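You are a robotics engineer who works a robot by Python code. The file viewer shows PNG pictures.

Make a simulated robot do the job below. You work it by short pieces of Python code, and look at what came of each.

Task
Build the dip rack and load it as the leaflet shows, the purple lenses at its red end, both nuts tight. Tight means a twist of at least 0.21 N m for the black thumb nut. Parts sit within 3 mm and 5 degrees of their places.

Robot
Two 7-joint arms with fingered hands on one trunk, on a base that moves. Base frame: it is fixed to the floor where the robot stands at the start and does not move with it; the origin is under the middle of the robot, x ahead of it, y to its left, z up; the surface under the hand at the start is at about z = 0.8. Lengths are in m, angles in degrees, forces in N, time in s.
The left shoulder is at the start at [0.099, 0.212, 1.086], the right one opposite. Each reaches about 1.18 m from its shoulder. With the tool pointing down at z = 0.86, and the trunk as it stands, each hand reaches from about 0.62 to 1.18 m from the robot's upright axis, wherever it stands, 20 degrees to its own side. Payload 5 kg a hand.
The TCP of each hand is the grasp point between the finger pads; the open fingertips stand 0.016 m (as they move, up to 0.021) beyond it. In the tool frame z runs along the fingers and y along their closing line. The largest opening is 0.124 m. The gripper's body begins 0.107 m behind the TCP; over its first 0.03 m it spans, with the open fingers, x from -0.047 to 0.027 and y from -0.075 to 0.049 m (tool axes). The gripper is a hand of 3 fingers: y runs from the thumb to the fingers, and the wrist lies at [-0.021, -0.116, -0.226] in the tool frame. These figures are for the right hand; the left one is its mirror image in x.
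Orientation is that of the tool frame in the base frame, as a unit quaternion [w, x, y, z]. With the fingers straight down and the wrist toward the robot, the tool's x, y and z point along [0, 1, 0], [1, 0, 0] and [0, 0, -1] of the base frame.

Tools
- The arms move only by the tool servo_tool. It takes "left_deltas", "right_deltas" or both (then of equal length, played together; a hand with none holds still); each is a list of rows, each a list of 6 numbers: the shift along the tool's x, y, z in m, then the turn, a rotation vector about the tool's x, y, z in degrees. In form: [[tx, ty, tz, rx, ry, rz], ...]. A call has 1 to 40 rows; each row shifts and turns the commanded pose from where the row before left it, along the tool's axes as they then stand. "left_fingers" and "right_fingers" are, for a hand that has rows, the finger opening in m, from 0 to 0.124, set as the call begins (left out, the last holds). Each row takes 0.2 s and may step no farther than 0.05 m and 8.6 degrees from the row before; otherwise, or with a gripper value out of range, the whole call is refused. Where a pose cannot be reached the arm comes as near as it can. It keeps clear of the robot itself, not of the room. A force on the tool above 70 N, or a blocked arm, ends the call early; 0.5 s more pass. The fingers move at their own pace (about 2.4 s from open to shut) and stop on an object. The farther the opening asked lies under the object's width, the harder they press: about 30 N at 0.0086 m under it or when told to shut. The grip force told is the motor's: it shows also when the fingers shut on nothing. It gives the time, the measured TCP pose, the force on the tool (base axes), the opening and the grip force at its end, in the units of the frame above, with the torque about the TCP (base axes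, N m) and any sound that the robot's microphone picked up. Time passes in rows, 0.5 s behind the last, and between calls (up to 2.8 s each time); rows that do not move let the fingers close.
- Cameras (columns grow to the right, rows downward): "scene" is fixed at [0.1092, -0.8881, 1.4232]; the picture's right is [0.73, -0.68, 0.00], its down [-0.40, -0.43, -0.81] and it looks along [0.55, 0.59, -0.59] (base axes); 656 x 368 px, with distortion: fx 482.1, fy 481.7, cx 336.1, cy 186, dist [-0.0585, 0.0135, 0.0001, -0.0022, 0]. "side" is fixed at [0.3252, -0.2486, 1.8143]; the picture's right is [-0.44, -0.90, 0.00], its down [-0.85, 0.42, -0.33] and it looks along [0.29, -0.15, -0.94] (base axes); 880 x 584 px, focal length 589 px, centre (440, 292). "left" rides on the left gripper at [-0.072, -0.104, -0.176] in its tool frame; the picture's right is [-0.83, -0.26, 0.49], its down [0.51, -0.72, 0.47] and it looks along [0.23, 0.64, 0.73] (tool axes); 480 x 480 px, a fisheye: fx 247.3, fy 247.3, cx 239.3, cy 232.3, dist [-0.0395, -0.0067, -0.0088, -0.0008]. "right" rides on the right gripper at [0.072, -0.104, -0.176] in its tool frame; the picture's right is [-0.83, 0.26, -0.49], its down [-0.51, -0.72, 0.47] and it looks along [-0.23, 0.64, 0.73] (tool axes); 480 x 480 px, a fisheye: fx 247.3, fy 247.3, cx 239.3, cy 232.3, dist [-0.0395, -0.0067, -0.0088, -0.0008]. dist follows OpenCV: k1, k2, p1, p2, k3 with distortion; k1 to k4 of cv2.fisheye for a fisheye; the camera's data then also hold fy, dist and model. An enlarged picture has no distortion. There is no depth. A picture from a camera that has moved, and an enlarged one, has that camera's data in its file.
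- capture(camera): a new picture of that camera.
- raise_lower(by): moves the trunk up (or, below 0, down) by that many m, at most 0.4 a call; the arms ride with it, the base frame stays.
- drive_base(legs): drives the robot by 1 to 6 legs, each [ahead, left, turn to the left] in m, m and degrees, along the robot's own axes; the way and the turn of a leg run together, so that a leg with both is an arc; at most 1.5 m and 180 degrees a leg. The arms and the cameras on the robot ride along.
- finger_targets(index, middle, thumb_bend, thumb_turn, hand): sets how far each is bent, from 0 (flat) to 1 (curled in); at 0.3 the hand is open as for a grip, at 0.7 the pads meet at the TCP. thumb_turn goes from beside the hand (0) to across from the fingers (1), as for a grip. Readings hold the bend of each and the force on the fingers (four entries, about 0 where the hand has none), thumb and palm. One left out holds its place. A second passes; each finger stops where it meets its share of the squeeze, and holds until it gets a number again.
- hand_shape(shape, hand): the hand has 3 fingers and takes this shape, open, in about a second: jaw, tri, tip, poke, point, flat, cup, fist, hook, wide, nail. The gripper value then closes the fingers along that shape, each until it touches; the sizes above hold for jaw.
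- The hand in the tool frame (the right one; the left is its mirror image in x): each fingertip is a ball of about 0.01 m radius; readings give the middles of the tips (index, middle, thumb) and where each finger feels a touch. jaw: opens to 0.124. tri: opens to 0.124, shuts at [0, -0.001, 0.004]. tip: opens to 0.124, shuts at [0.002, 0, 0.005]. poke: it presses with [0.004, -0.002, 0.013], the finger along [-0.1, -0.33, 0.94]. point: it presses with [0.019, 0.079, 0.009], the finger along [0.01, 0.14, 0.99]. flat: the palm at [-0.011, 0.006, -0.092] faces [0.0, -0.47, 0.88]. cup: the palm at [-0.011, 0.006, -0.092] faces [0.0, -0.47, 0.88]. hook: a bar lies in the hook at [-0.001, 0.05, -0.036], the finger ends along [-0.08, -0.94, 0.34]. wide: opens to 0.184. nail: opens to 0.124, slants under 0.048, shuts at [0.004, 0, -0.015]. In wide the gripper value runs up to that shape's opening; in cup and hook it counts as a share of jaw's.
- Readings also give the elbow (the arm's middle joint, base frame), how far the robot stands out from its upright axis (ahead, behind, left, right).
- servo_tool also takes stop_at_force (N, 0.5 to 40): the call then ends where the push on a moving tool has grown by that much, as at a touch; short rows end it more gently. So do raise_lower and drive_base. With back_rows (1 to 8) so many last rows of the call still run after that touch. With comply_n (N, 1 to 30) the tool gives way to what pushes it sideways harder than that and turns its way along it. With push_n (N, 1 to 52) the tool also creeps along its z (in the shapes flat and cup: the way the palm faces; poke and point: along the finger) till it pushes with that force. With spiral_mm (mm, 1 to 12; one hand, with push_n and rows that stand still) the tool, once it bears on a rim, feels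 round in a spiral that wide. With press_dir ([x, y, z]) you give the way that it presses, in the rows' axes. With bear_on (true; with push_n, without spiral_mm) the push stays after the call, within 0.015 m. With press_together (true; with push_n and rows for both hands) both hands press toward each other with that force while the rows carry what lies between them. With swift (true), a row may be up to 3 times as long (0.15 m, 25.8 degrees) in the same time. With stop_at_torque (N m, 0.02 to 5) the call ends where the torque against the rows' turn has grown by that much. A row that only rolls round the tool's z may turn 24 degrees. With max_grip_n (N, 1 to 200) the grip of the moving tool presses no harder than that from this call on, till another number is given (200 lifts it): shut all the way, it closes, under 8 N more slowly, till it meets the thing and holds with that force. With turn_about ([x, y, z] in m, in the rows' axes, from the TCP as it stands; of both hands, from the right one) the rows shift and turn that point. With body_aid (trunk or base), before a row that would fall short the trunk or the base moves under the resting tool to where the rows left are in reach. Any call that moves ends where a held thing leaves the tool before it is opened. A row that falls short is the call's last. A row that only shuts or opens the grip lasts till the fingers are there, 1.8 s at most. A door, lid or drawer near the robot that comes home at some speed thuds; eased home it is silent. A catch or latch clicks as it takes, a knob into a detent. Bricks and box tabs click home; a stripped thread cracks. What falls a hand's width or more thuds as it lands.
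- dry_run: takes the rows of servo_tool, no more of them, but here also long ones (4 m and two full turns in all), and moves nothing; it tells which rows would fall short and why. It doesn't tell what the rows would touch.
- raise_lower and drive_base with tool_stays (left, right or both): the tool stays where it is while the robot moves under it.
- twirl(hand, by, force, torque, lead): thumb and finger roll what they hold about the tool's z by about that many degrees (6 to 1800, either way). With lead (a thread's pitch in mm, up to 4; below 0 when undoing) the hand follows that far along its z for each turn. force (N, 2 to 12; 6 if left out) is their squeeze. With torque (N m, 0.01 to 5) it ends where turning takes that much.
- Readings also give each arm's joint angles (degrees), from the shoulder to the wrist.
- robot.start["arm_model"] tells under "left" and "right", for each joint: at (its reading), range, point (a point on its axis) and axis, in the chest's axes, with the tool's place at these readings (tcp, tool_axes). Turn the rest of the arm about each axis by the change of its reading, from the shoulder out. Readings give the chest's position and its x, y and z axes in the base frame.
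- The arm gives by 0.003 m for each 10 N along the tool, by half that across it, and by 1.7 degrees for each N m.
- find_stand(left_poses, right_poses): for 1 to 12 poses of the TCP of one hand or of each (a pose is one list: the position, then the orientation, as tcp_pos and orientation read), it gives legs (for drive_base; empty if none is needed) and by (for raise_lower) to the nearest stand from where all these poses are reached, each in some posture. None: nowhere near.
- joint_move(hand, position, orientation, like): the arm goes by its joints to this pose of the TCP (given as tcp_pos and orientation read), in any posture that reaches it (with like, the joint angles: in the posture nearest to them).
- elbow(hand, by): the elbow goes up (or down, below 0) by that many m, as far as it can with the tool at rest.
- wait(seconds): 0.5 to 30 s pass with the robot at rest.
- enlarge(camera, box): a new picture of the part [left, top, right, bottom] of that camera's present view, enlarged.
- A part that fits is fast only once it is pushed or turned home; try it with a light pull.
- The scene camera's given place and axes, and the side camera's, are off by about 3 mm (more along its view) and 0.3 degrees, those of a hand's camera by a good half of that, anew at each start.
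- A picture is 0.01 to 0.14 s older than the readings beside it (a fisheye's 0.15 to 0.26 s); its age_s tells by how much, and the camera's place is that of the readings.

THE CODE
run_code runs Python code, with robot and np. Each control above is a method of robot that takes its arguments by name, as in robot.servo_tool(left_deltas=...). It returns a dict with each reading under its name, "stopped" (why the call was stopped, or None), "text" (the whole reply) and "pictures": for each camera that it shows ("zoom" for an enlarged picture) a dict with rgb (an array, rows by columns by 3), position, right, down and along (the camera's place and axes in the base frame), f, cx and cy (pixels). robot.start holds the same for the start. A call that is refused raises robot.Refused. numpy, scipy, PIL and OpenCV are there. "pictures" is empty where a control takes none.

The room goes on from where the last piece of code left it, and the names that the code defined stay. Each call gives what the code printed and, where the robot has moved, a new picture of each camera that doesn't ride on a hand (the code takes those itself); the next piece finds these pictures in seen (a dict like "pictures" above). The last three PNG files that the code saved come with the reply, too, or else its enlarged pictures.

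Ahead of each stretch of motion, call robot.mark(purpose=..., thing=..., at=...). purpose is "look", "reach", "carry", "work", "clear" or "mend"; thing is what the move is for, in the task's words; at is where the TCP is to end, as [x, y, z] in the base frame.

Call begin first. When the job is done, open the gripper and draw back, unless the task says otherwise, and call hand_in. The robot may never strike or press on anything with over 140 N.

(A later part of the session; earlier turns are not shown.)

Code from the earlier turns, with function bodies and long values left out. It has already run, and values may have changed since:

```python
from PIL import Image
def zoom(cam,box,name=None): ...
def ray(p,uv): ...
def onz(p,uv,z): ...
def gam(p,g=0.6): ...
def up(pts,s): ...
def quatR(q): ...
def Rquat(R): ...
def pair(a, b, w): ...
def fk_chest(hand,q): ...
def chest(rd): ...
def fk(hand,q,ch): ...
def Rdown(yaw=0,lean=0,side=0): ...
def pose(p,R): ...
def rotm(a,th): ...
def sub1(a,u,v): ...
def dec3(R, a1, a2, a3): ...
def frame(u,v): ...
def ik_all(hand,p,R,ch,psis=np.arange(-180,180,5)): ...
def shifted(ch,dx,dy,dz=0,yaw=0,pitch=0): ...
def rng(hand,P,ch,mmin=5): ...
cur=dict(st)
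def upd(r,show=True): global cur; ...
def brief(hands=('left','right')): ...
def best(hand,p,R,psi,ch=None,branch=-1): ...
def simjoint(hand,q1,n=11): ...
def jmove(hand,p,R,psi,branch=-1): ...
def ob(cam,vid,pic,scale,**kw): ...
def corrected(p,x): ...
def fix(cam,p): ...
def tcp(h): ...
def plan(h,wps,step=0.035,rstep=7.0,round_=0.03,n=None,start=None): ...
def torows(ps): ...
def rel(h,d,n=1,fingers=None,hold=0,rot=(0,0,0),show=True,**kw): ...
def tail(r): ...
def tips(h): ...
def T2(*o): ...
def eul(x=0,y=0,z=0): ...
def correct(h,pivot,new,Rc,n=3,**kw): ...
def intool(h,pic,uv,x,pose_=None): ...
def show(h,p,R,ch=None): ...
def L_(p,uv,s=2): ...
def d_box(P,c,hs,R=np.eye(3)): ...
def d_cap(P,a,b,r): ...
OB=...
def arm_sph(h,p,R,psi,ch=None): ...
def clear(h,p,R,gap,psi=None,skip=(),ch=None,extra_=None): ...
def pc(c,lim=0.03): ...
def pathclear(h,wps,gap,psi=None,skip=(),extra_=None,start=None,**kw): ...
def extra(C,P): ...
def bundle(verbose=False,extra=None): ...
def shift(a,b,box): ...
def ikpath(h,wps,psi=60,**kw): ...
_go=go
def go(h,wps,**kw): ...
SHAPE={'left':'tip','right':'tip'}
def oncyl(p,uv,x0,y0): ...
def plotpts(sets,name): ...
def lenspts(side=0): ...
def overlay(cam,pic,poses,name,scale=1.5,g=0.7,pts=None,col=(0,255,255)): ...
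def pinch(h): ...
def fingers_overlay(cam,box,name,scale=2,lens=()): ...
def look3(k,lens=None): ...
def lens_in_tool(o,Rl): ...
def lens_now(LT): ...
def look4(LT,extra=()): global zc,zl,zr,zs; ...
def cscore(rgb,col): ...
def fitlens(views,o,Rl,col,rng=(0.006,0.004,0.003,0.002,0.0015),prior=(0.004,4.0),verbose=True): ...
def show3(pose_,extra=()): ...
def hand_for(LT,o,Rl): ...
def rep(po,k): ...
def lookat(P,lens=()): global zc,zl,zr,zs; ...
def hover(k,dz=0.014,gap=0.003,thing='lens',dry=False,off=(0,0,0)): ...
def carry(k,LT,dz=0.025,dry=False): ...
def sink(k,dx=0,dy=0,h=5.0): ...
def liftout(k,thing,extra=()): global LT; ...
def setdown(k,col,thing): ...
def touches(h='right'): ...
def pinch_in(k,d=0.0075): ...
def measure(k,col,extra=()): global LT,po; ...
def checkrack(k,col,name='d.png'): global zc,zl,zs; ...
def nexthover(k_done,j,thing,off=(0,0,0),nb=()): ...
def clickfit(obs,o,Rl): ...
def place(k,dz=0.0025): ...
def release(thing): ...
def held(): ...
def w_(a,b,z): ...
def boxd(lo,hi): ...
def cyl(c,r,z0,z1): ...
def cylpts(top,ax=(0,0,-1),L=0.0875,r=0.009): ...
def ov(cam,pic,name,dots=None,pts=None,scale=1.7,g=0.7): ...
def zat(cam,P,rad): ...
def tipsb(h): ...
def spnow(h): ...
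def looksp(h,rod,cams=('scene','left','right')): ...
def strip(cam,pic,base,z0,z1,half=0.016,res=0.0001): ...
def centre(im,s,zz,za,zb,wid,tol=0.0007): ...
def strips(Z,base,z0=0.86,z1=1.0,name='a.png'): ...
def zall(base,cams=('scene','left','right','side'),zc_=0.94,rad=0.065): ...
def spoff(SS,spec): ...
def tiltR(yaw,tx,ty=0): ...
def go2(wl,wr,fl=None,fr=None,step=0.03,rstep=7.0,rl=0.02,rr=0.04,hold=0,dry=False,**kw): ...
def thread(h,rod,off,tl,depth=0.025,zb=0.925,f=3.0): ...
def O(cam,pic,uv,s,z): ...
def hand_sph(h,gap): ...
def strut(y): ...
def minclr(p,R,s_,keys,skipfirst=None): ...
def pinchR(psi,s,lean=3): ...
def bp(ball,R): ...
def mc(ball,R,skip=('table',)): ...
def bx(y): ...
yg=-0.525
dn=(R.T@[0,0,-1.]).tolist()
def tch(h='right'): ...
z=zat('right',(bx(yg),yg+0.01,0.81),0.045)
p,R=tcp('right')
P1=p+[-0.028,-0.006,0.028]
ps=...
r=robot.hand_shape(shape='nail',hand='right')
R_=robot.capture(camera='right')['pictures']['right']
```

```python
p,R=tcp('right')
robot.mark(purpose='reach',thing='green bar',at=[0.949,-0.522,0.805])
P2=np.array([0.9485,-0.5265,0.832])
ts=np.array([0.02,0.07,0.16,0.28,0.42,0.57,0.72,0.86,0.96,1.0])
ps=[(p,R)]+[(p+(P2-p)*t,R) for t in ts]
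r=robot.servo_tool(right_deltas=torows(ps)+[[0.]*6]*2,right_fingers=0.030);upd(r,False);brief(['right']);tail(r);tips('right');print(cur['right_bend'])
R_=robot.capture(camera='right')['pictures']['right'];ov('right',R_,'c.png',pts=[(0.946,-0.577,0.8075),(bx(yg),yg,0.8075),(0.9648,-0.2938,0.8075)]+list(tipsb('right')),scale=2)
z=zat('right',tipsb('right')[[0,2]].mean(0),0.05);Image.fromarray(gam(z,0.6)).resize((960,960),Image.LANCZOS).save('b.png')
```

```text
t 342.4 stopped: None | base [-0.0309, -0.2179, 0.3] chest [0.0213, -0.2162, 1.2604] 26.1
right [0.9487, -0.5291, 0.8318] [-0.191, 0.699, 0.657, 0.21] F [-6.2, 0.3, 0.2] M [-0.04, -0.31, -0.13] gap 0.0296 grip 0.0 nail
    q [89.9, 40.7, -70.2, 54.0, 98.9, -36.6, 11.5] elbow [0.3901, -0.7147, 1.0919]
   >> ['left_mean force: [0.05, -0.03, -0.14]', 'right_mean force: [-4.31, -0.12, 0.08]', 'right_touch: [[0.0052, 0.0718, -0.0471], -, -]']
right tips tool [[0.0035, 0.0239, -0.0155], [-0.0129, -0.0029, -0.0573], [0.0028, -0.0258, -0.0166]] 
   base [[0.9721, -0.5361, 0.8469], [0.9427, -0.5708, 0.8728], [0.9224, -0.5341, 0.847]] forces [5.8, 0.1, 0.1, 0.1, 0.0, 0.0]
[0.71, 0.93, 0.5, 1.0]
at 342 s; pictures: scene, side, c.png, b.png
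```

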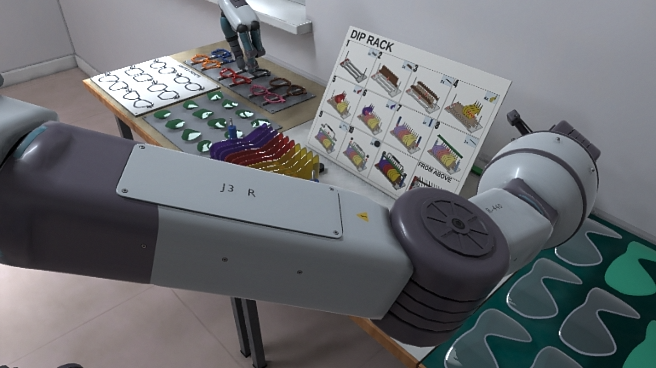

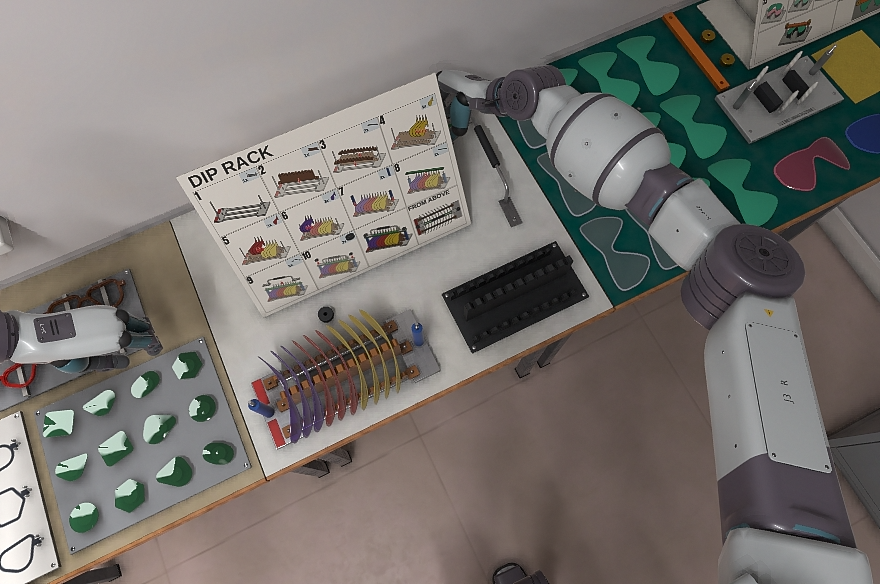

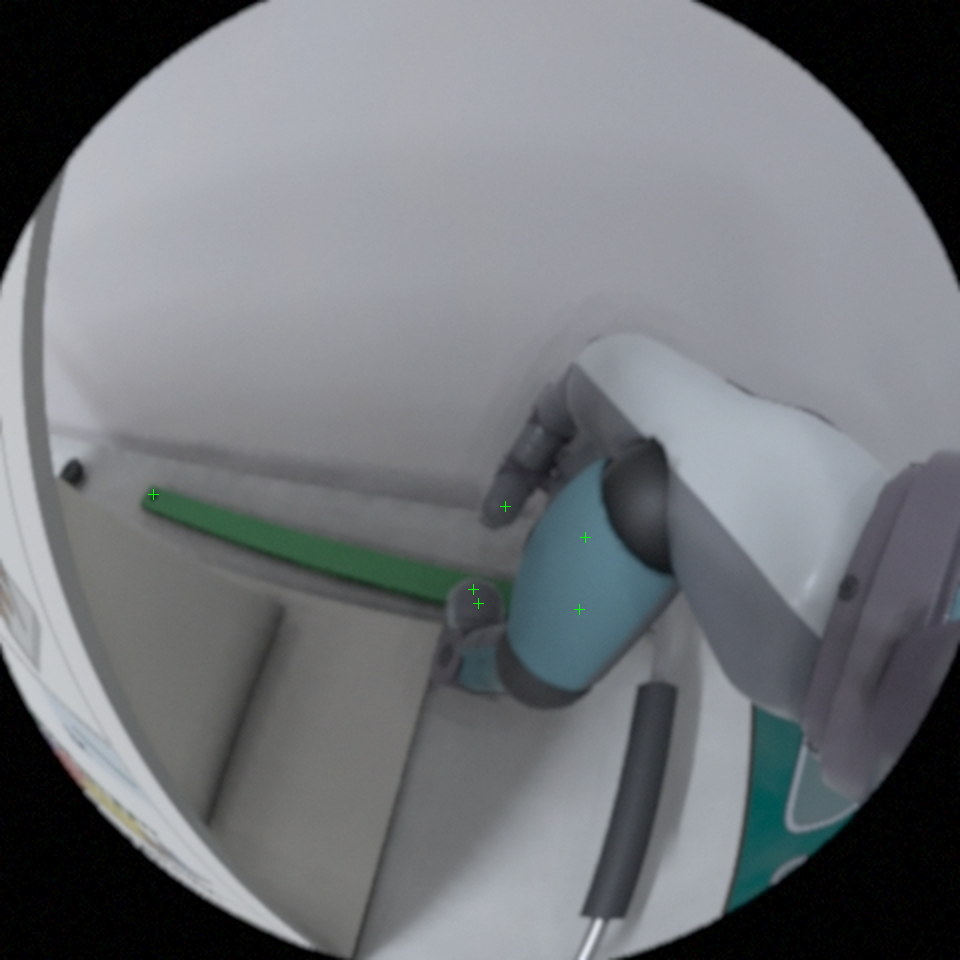

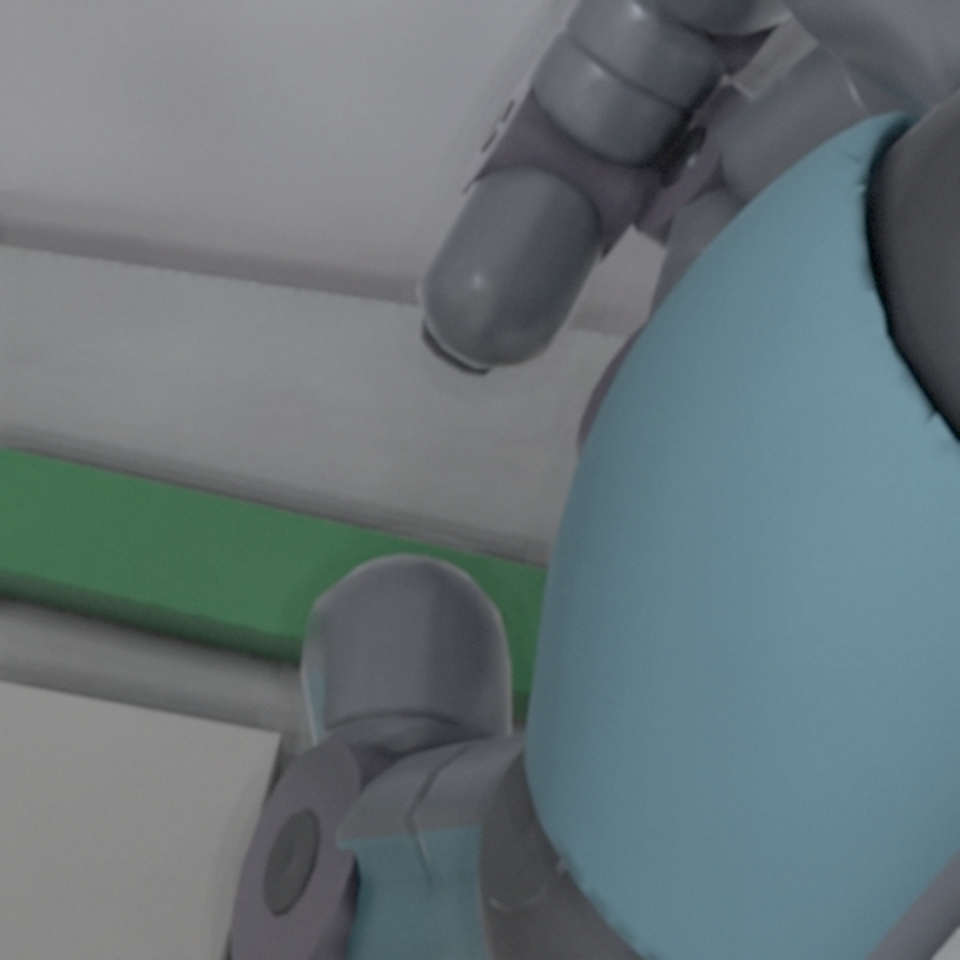

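```python
tch()
WX=float((tcp('right')[0]+tcp('right')[1]@np.array(touches()[0]))[0]);print('wall',WX)
OB['wall']=lambda P:1.018-P[:,0]
_hs_prev=hand_sph
def hand_sph(h,gap):
    if SHAPE[h]!='nail': return _hs_prev(h,gap)
    yt=gap/2+0.0097
    ch_=[[(0.0035,yt,-0.0155,0.009),(0.005,yt+0.016,-0.025,0.0098),(0.007,0.0603+(yt-0.0247)*0.8,-0.047,0.0115),(0.012,0.030,-0.085,0.015)],
         [(-0.013,-0.004,-0.057,0.0102),(-0.014,0.007,-0.040,0.0098),(-0.015,0.043,-0.042,0.0115),(-0.018,0.037,-0.085,0.016)],
         [(0.003,-yt-.001,-0.0166,0.0095),(0.003,-yt-0.024,-0.031,0.0125),(0.003,-0.064-(yt-0.0247)*0.5,-0.064,0.015),(0.004,-0.046,-0.10,0.024)],
         [(-0.010,0.020,-0.102,0.028),(-0.012,-0.01,-0.128,0.034),(-0.018,-0.05,-0.157,0.038),(-0.021,-0.083,-0.182,0.04),(-0.021,-0.116,-0.226,0.058)],
         [(0.01,-0.085,-0.18,0.012),(0.06,-0.10,-0.18,0.012),(0.074,-0.108,-0.182,0.022)]]
    out=[];nm=[]
    for name,c in zip(('index','middle','thumb','palm','cam'),ch_):
        c=np.array(c)
        for i in range(len(c)-1):
            for t in np.linspace(0,1,5)[(0 if i==0 else 1):]: out.append(c[i]*(1-t)+c[i+1]*t);nm.append('%s%.1f'%(name,i+t))
    out=np.array(out)
    if h=='left': out[:,0]*=-1
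    return out,nm
SHAPE['right']='nail'
p,R=tcp('right');s_,nm=hand_sph('right',0.03)
ov('right',R_,'c.png',dots=p+s_[:,:3]@R.T,scale=2)
print(pc(clear('right',p,R,0.03),0.04))
# the nail tips, by rays onto the plane of the tips
fz=fix('right',z)
for nm_,uv in [('index nail l',(425,340)),('index nail r',(487,373)),('thumb tip',(410,556))]:
    o,d=ray(fz,up(uv,2)) if len(ray(fz,up(uv,2)))==2 else (fz['position'],ray(fz,up(uv,2)))
    ot=R.T@(o-p);dt=R.T@d
    print(nm_,[(ot+dt*(x-ot[0])/dt[0]).round(4).tolist() for x in (0.009,0.003,-0.003)])
NP=np.array([0.003,-0.001,-0.007])
for yg in (-0.523,-0.527):
  for s in (27,30,33,36):
    for lean in (3,6):
        R=pinchR(-3.3,s,lean);pg=np.array([bx(yg)-0.003,yg,0.8045])-R@NP
        print(yg,s,lean,pc(clear('right',pg,R,0.028,skip=('table',)),0.025))
```

```text
touch 0 [0.0052, 0.0718, -0.0471] base [ 1.0186 -0.5549  0.8748] rel ball [ 0.0465 -0.0188  0.0279]
wall 1.0185987939022672
wall -1(index2.0), leaflet 29(cam2.0), handle 29(middle0.0), table 37(thumb0.0), plate 39(thumb0.0)
index nail l [[0.009, 0.0161, -0.0073], [0.003, 0.0275, 0.0086], [-0.003, 0.0388, 0.0245]]
index nail r [[0.009, 0.001, -0.0289], [0.003, 0.011, -0.015], [-0.003, 0.021, -0.001]]
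thumb tip [[0.009, -0.02, -0.023], [0.003, -0.012, -0.0085], [-0.003, -0.0039, 0.0059]]
-0.523 27 3 leaflet -2(cam2.0), wall 3(index2.0), plate 6(thumb0.0), handle 14(palm0.5)
-0.523 27 6 leaflet -1(cam2.0), plate 5(thumb0.0), wall 6(index2.0), handle 13(palm0.5)
-0.523 30 3 wall 4(index2.0), plate 6(thumb0.0), leaflet 7(cam2.0), handle 9(palm0.5)
-0.523 30 6 plate 5(thumb0.0), leaflet 6(cam2.0), wall 6(index2.0), handle 8(palm0.5)
-0.523 33 3 handle 4(palm0.5), wall 4(index2.0), plate 6(thumb0.0), leaflet 16(cam2.0)
-0.523 33 6 handle 3(palm0.5), plate 5(thumb0.0), wall 6(index2.0), leaflet 14(cam2.0)
-0.523 36 3 handle -2(palm0.5), wall 4(index2.0), plate 6(thumb0.0), leaflet 25(cam2.0)
-0.523 36 6 handle -2(palm0.5), plate 5(thumb0.0), wall 6(index2.0), leaflet 22(cam2.0)
-0.527 27 3 leaflet 2(cam2.0), wall 4(index2.0), plate 9(thumb0.0), handle 12(palm0.5)
-0.527 27 6 leaflet 2(cam2.0), wall 6(index2.0), plate 8(thumb0.0), handle 11(palm0.2)
-0.527 30 3 wall 4(index2.0), handle 7(palm0.5), plate 9(thumb0.0), leaflet 11(cam2.0)
-0.527 30 6 handle 6(palm0.2), wall 6(index2.0), plate 8(thumb0.0), leaflet 9(cam2.0)
-0.527 33 3 handle 2(palm0.5), wall 4(index2.0), plate 10(thumb0.0), leaflet 19(cam2.0)
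-0.527 33 6 handle 1(palm0.2), wall 6(index2.0), plate 9(thumb0.0), leaflet 17(cam2.0)
-0.527 36 3 handle -3(palm0.5), wall 4(index2.0), plate 10(thumb0.0), foot 24(middle2.2)
-0.527 36 6 handle -4(palm0.2), wall 6(index2.0), plate 9(thumb0.0), foot 25(middle2.2)
at 342 s; pictures: c.png
```

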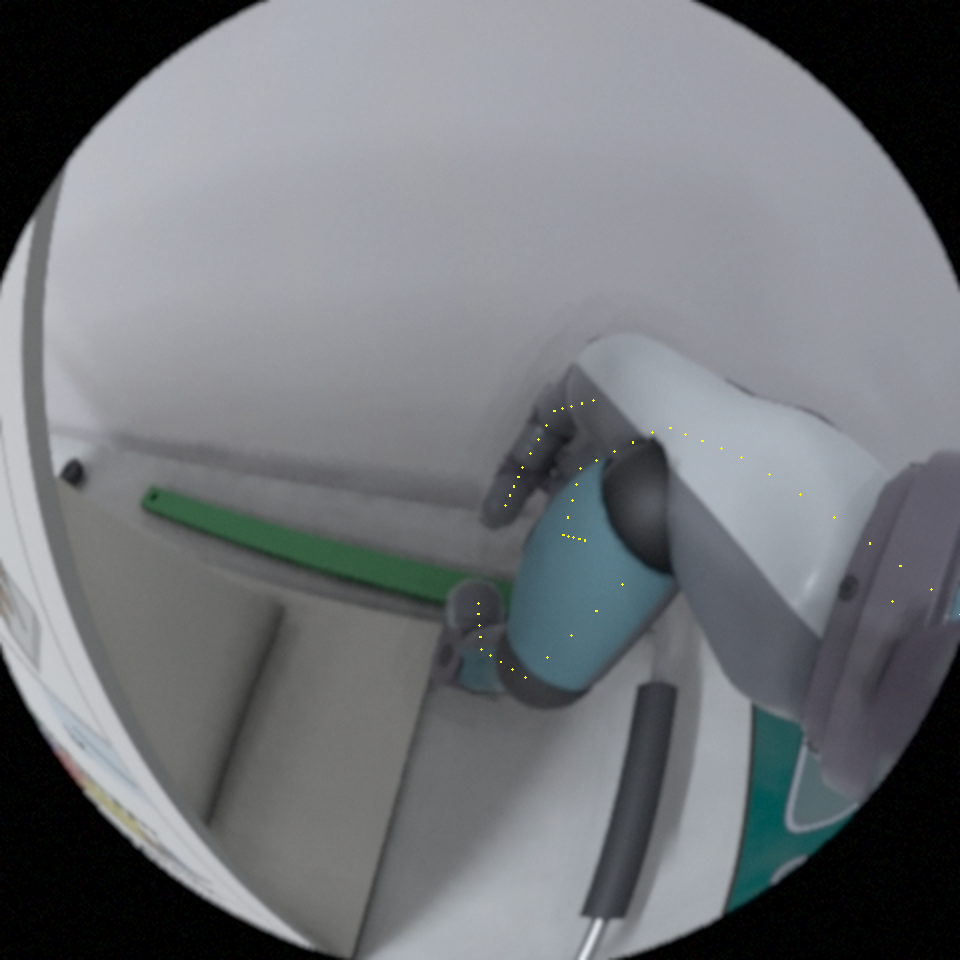

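```python
NP=np.array([0.0035,0.001,-0.008])
Rg=pinchR(-1.5,28.5,4.5);yg=-0.525
pg=np.array([bx(yg)-0.0025,yg,0.803])-Rg@NP
print(pg,pc(clear('right',pg,Rg,0.03,skip=('table',)),0.025))
p,R=tcp('right')
w=[(p+[-0.005,0,-0.003],R),(pg+[-0.001,-0.003,0.017],Rg),(pg+[0,-0.001,0.010],Rg)]
pathclear('right',w,0.03,skip=('table',))
r=_go('right',w[:1],n=2,show=False);print(cur['right_contact_force'],cur['right_finger forces'])
r=go('right',w[1:],step=0.006,rstep=1.5,round_=0.004,stop_at_force=3,hold=2);tips('right');tch()
z=zat('right',tipsb('right')[[0,2]].mean(0),0.04);Image.fromarray(gam(z,0.6)).resize((960,960),Image.LANCZOS).save('b.png')
z2=zoom('side',[420,55,540,175],'a.png')
```

```text
[ 0.9458 -0.5242  0.7943] wall 5(index2.0), plate 6(thumb0.0), leaflet 7(cam2.0), handle 8(palm0.5)
wall -1(index2.0@0), leaflet 10(cam2.0@5), plate 13(thumb0.0@5), handle 16(palm0.2@5), foot 37(middle2.0@5)
[0.1, 0.5, 0.1] [0.1, 0.0, 0.0, 0.1, 0.0, 0.0]
t 345.3 stopped: None | base [-0.0308, -0.218, 0.3] chest [0.0221, -0.2166, 1.2606] 26.2
right [0.9456, -0.5254, 0.8052] [-0.146, 0.701, 0.667, 0.206] F [-0.1, -0.1, 1.2] M [0.03, -0.01, -0.01] gap 0.0306 grip 0.0 nail
    q [89.5, 41.6, -74.2, 57.2, 93.2, -30.2, 15.4] elbow [0.3846, -0.7203, 1.0913]
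   >> ['left_mean force: [-0.06, -0.05, -0.27]', 'right_mean force: [-0.04, -0.12, 0.03]']
right tips tool [[0.0033, 0.0249, -0.0147], [-0.0129, -0.0029, -0.0573], [0.0028, -0.0258, -0.0166]] 
   base [[0.9691, -0.5312, 0.8214], [0.937, -0.564, 0.8488], [0.9184, -0.5292, 0.8192]] forces [0.0, 0.1, 0.0, 0.1, 0.0, 0.0]
at 345 s; pictures: scene, side, b.png, a.png
```

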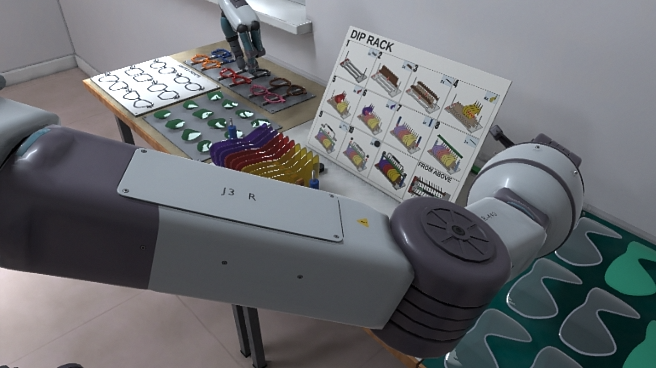

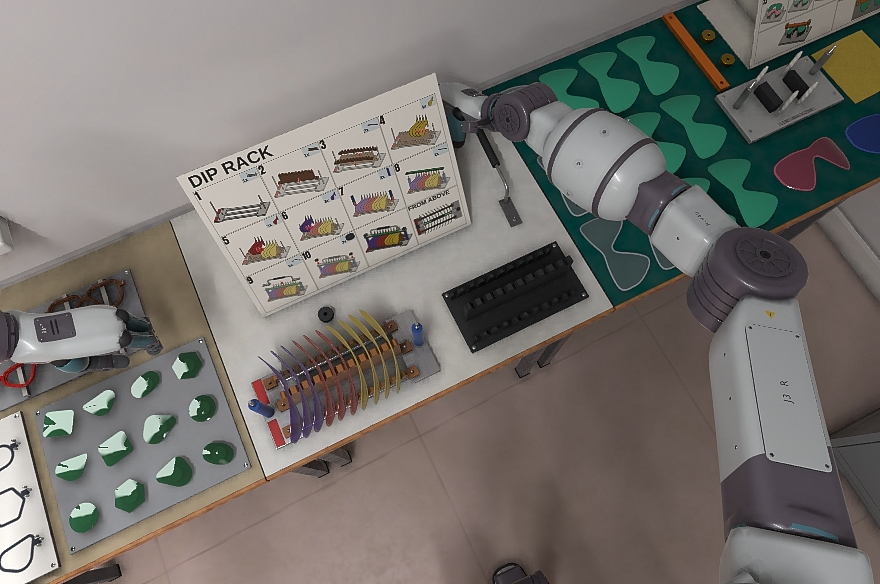

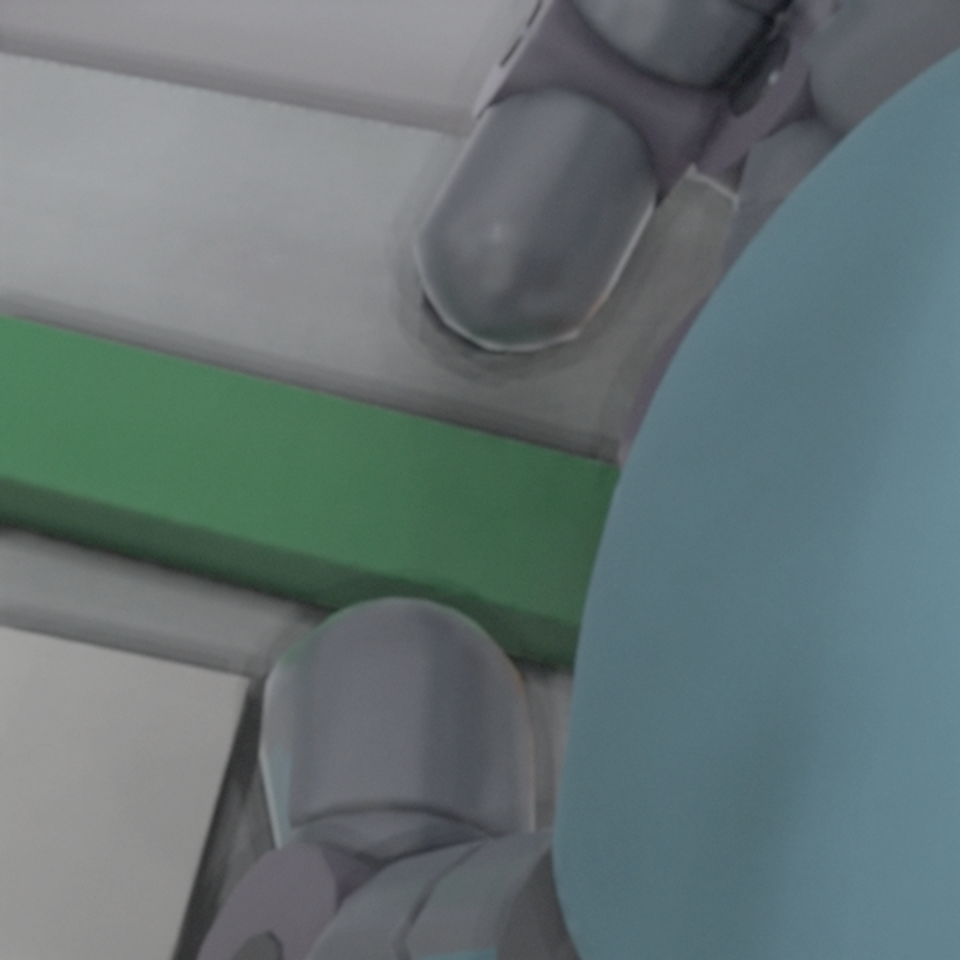

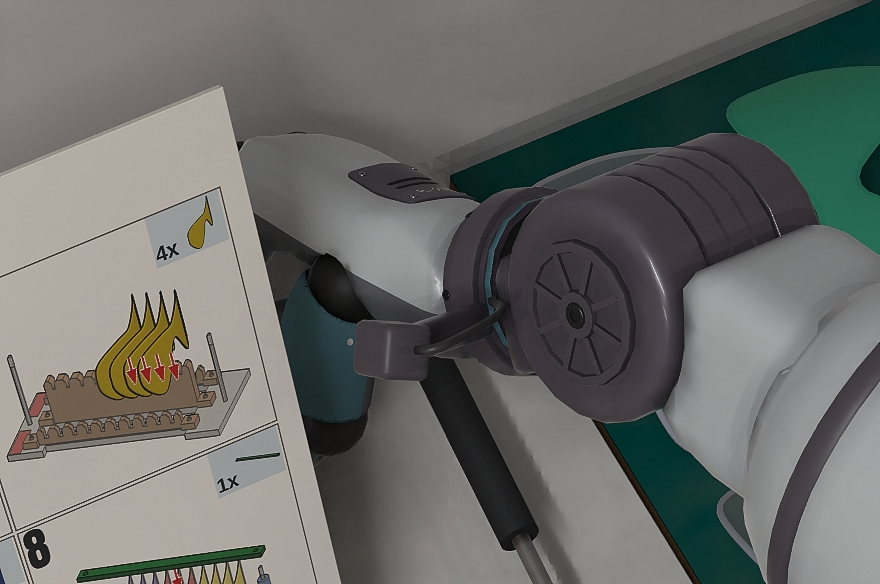

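```python
r=rel('right',[0.0008,0.0005,-0.014],n=5,stop_at_force=3);tips('right');tch()
z=zat('right',tipsb('right')[[0,2]].mean(0),0.04);Image.fromarray(gam(z,0.6)).resize((960,960),Image.LANCZOS).save('b.png')
```

```text
t 346.8 stopped: stopped in row 5 (right hand): the force on the tool changed by as much as was asked; the commanded pose now lies on the row's line, as far along as the tool got | base [-0.0308, -0.218, 0.3] chest [0.0222, -0.2165, 1.2606] 26.2
right [0.9457, -0.5254, 0.7978] [-0.146, 0.7, 0.668, 0.206] F [0.5, 0.0, 0.6] M [-0.01, 0.05, 0.03] gap 0.0302 grip 0.1 nail
    q [88.9, 41.0, -73.6, 56.2, 93.5, -30.2, 14.4] elbow [0.3854, -0.7137, 1.0868]
   >> ["stopped in row 5 (right hand): the force on the tool changed by as much as was asked; the commanded pose now lies on the row's line, as far along as the tool got", 'right_touch: [-, -, [-0.0029, -0.0282, -0.0061]]']
right tips tool [[0.0033, 0.0249, -0.0147], [-0.0129, -0.0029, -0.0573], [0.0028, -0.0258, -0.0166]] 
   base [[0.9692, -0.5312, 0.814], [0.9372, -0.564, 0.8414], [0.9185, -0.5292, 0.8118]] forces [0.0, 0.1, 0.1, 0.0, 1.4, 0.0]
touch 2 [-0.0029, -0.0282, -0.0061] base [ 0.917  -0.529   0.7997] rel ball [-0.0015  0.0002 -0.0121]
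at 347 s; pictures: scene, side, b.png
```

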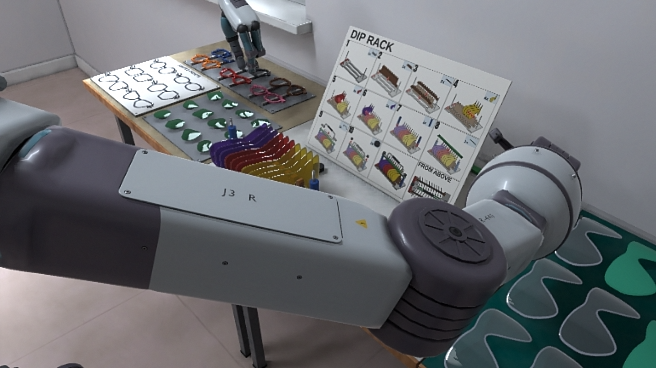

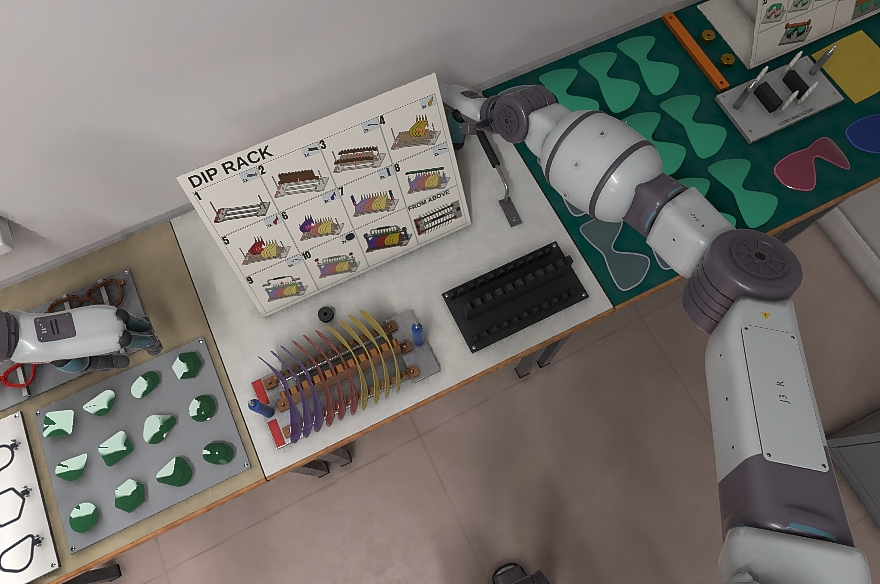

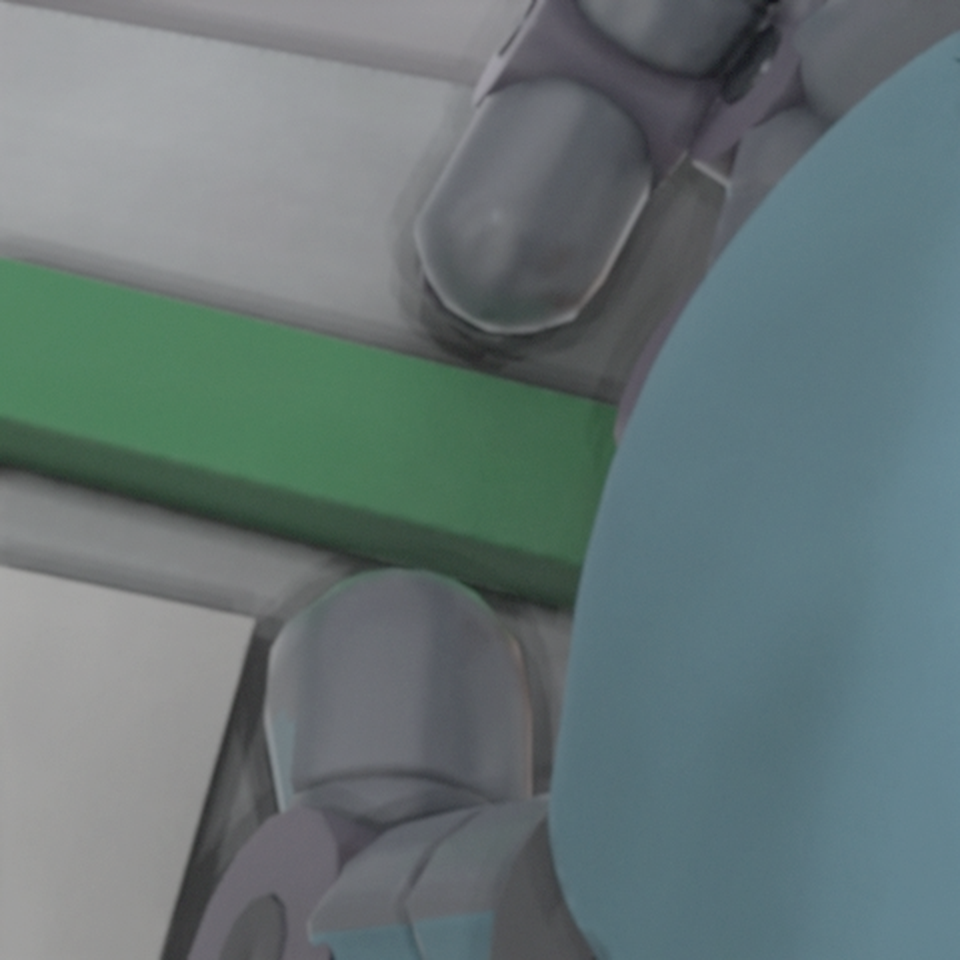

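```python
p,R=tcp('right');piv=p+R@np.array([0,-0.02,-0.006])
ps=[(p,R)]
for a in (1.0,2.0):
    Q=eul(0,a,0);ps.append((piv+Q@(p-piv),Q@R))
print((ps[-1][0]+np.array(cur['right_fingertips'])@ps[-1][1].T).round(4))
dn=(R.T@[0,0,-1.]).tolist()
r=robot.servo_tool(right_deltas=torows(ps)+[[0.]*6]*4,right_fingers=0.0,max_grip_n=8,push_n=2,press_dir=dn);upd(r,False);brief(['right']);tail(r);tips('right');tch()
z=zat('right',tipsb('right')[[0,2]].mean(0),0.04);Image.fromarray(gam(z,0.6)).resize((960,960),Image.LANCZOS).save('b.png')
```

```text
[[ 0.9696 -0.5312  0.8124]
 [ 0.9386 -0.564   0.8409]
 [ 0.9189 -0.5292  0.812 ]]
t 348.6 stopped: None | base [-0.0308, -0.218, 0.3] chest [0.022, -0.2165, 1.2607] 26.2
right [0.9457, -0.5253, 0.798] [-0.154, 0.704, 0.666, 0.191] F [0.3, 0.4, 2.5] M [0.02, -0.02, -0.02] gap 0.0107 grip 7.6 nail
    q [89.6, 40.4, -74.0, 55.2, 93.3, -32.2, 15.0] elbow [0.3892, -0.7099, 1.0889]
   >> ['left_mean force: [0.09, 0.09, -0.07]', 'right_mean force: [0.23, -0.11, 1.35]', 'right_touch: [[0.002, 0.0059, -0.0088], -, [-0.0009, -0.0112, -0.0103]]']
right tips tool [[0.0053, 0.0126, -0.0138], [-0.0124, -0.004, -0.0637], [0.0034, -0.0206, -0.0172]] 
   base [[0.9576, -0.528, 0.8131], [0.9372, -0.566, 0.848], [0.9242, -0.5291, 0.814]] forces [5.9, 0.1, 0.0, 0.0, 5.2, 0.0]
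touch 0 [0.002, 0.0059, -0.0088] base [ 0.9511 -0.5281  0.8069] rel ball [-0.0065 -0.0001 -0.0062]
touch 2 [-0.0009, -0.0112, -0.0103] base [ 0.9338 -0.5302  0.8062] rel ball [ 0.0096 -0.0011 -0.0078]
at 349 s; pictures: scene, side, b.png
```

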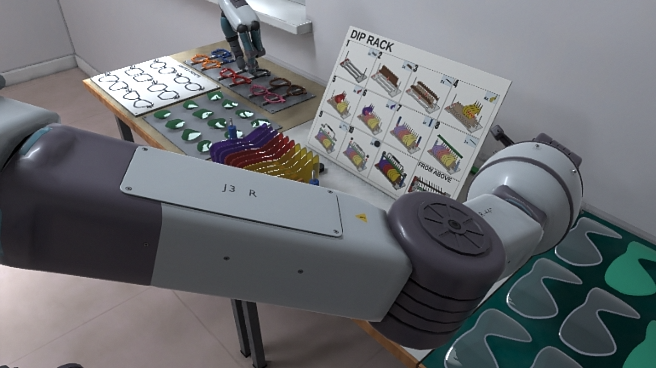

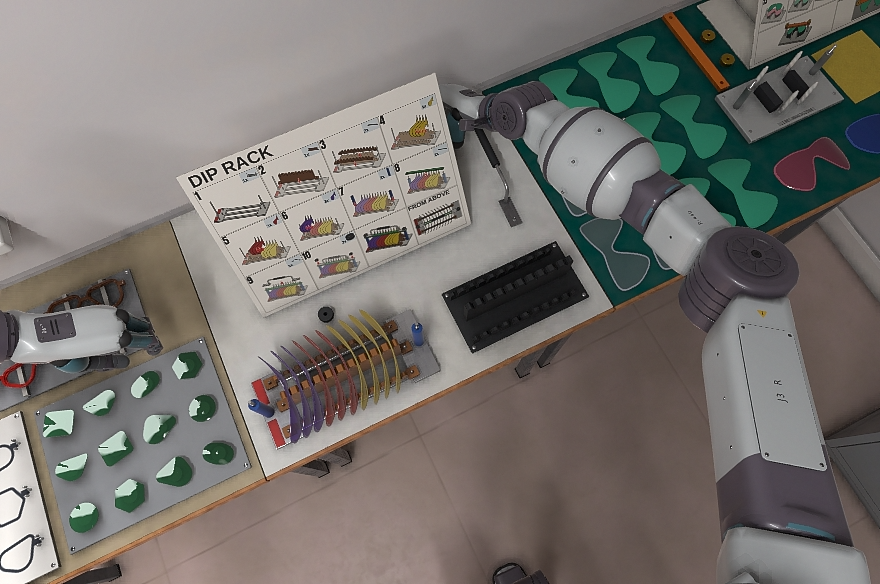

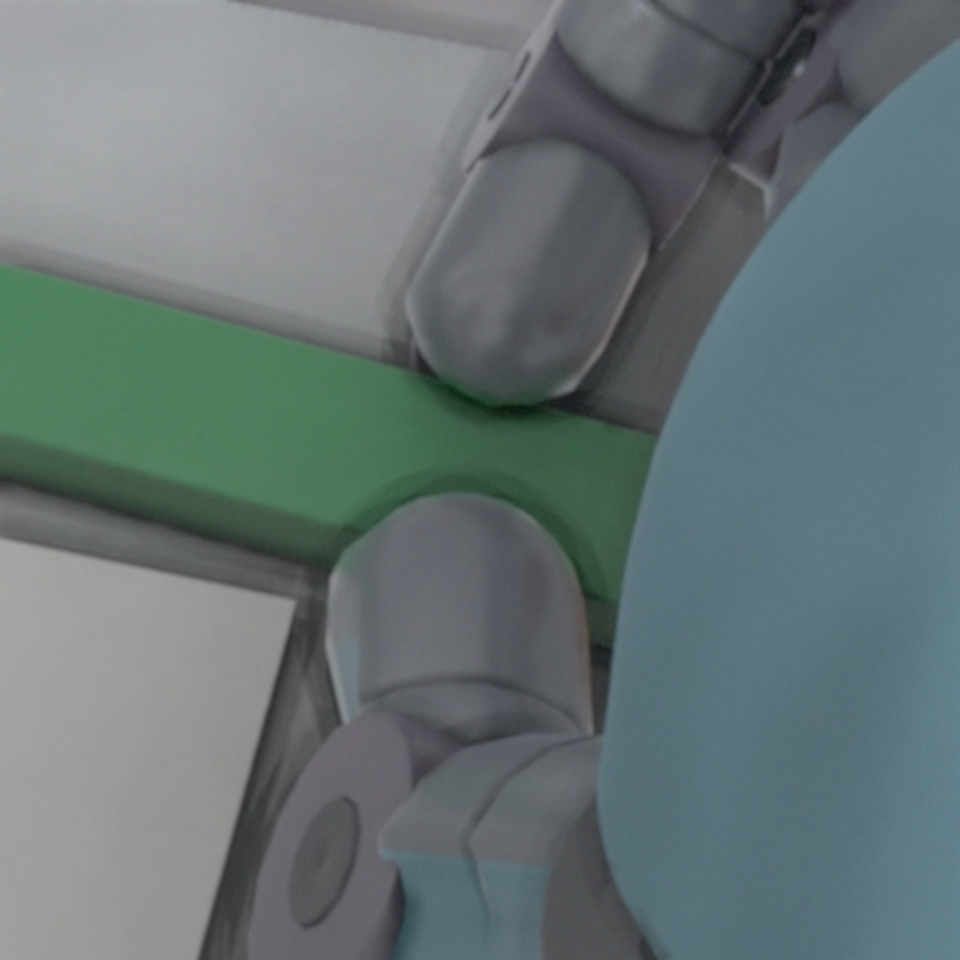

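```python
robot.mark(purpose='carry',thing='green bar',at=[0.573,-0.27,0.91])
r=rel('right',[0,0,0.010],n=3,hold=3);tips('right');tch()
R_=robot.capture(camera='right')['pictures']['right'];ov('right',R_,'c.png',pts=[(0.9648,-0.2938,0.8075)],scale=2)
z=zat('right',tipsb('right')[[0,2]].mean(0),0.04);Image.fromarray(gam(z,0.6)).resize((960,960),Image.LANCZOS).save('b.png')
```

```text
t 349.9 stopped: None | base [-0.0308, -0.218, 0.3] chest [0.0223, -0.2165, 1.2606] 26.2
right [0.9457, -0.5241, 0.8055] [-0.154, 0.704, 0.666, 0.191] F [0.1, -1.0, -0.1] M [0.0, 0.04, -0.03] gap 0.0085 grip 3.3 nail
    q [90.1, 41.0, -74.1, 56.3, 92.5, -32.6, 16.4] elbow [0.3892, -0.7147, 1.0888]
   >> ['left_mean force: [-0.04, 0.3, -0.01]', 'right_mean force: [0.21, 0.11, -0.27]', 'right_touch: [[0.0, 0.0058, -0.0064], -, [-0.0016, -0.0115, -0.0068]]']
right tips tool [[0.0052, 0.0135, -0.0131], [-0.0133, -0.0045, -0.0664], [0.0032, -0.019, -0.0155]] 
   base [[0.9585, -0.5266, 0.82], [0.9365, -0.5668, 0.8574], [0.9259, -0.5274, 0.8199]] forces [3.2, 0.0, 0.0, 0.0, 3.0, 0.0]
touch 0 [0.0, 0.0058, -0.0064] base [ 0.9511 -0.5275  0.8113] rel ball [-0.0075 -0.0009 -0.0086]
touch 2 [-0.0016, -0.0115, -0.0068] base [ 0.9337 -0.528   0.8103] rel ball [ 0.0078 -0.0006 -0.0096]
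at 350 s; pictures: scene, side, c.png, b.png
```

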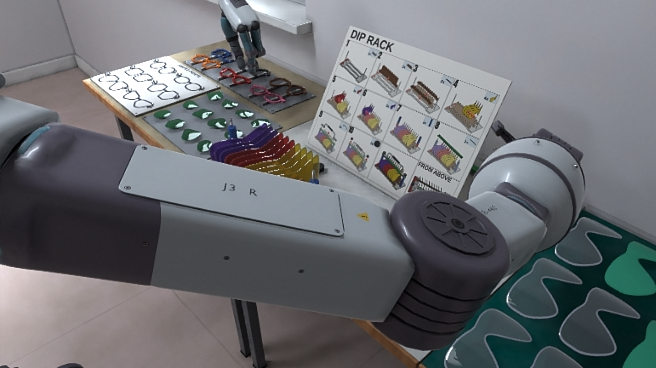

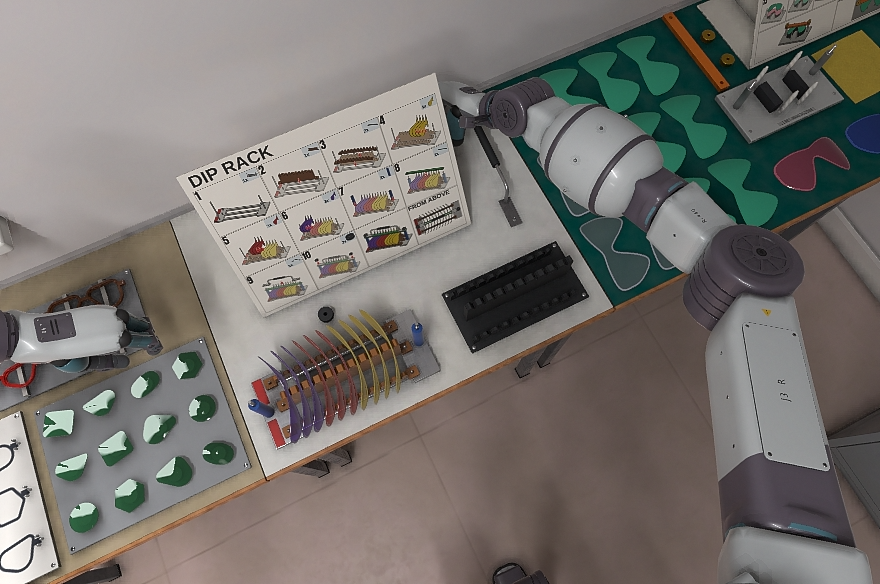

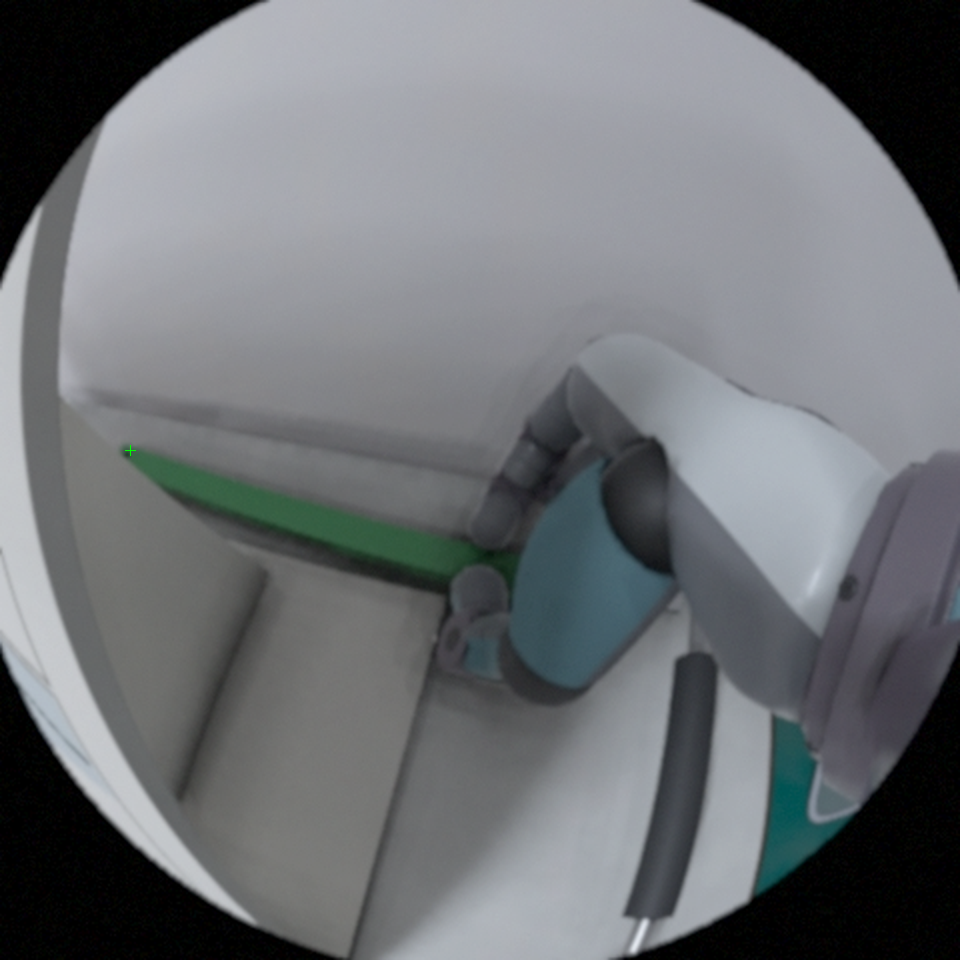

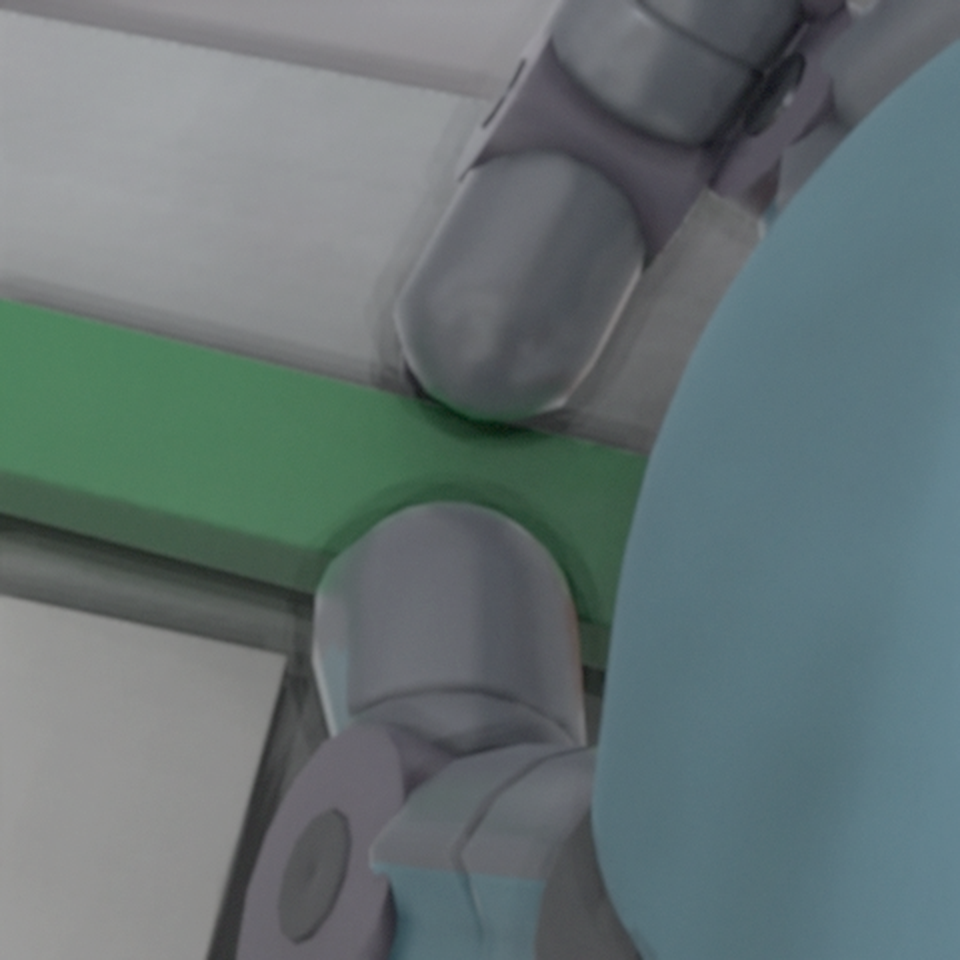

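```python
def onplane(cam,pic,uv,s,n,P0):
    f=fix(cam,pic);a=onz(f,up(uv,s),0.7);o=np.array(f['position']);d=a-o
    return o+d*np.dot(np.array(P0)-o,n)/np.dot(d,n)
slope=(0.9648-0.9424)/(0.5275-0.2938);n=np.array([1,-slope,0])
for nm_,uv in [('tn',(5,472)),('tn',(305,552)),('bn',(5,515)),('bn',(305,592)),('tn r',(595,625)),('bn r',(595,667))]:
    print(nm_,onplane('right',z,uv,2,n,(0.9337,-0.528,0.81)).round(4))
for nm_,uv in [('tf',(5,300)),('tf',(400,392)),('tf',(640,455))]:
    print(nm_,onplane('right',z,uv,2,n,(0.9511,-0.5275,0.81)).round(4))
print(O('right',z,(287,655),2,0.803))
```

```text
tn [ 0.9379 -0.4843  0.8099]
tn [ 0.9351 -0.5135  0.8116]
bn [ 0.938  -0.4835  0.802 ]
bn [ 0.9351 -0.5135  0.8044]
tn r [ 0.9325 -0.54    0.8138]
bn r [ 0.9325 -0.5408  0.8066]
tf [ 0.9558 -0.4783  0.8109]
tf [ 0.952  -0.5185  0.8143]
tf [ 0.9498 -0.5415  0.8151]
[ 0.9293 -0.5132  0.803 ]
at 350 s; pictures: none, as the robot has not moved
```

```python
r=robot.servo_tool(right_deltas=[[0.]*6]*6,right_fingers=0.0,max_grip_n=7);upd(r,False);brief(['right']);tail(r);tips('right');tch()
z=zat('right',tipsb('right')[[0,2]].mean(0),0.04);Image.fromarray(gam(z,0.6)).resize((960,960),Image.LANCZOS).save('b.png')
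```

```text
t 351.2 stopped: None | base [-0.0308, -0.218, 0.3] chest [0.0223, -0.2166, 1.2606] 26.2
right [0.9457, -0.524, 0.8053] [-0.154, 0.704, 0.666, 0.191] F [-0.1, -1.0, -0.2] M [0.0, -0.01, 0.04] gap 0.0085 grip 3.0 nail
    q [90.1, 41.0, -74.1, 56.3, 92.5, -32.6, 16.3] elbow [0.3873, -0.7161, 1.0917]
   >> ['left_mean force: [0.02, -0.07, -0.12]', 'right_mean force: [0.31, 0.07, -0.3]', 'right_touch: [[-0.0001, 0.007, -0.0051], -, [-0.0018, -0.0123, -0.0066]]']
right tips tool [[0.0052, 0.0135, -0.0131], [-0.0126, -0.0042, -0.0653], [0.0032, -0.019, -0.0155]] 
   base [[0.9585, -0.5265, 0.8198], [0.9368, -0.5656, 0.8566], [0.9259, -0.5273, 0.8197]] forces [3.2, 0.0, 0.0, 0.0, 3.0, 0.1]
touch 0 [-0.0001, 0.007, -0.0051] base [ 0.9524 -0.5269  0.81  ] rel ball [-0.0062 -0.0005 -0.0098]
touch 2 [-0.0018, -0.0123, -0.0066] base [ 0.9329 -0.5279  0.8098] rel ball [ 0.0071 -0.0006 -0.0099]
at 351 s; pictures: scene, side, b.png
```

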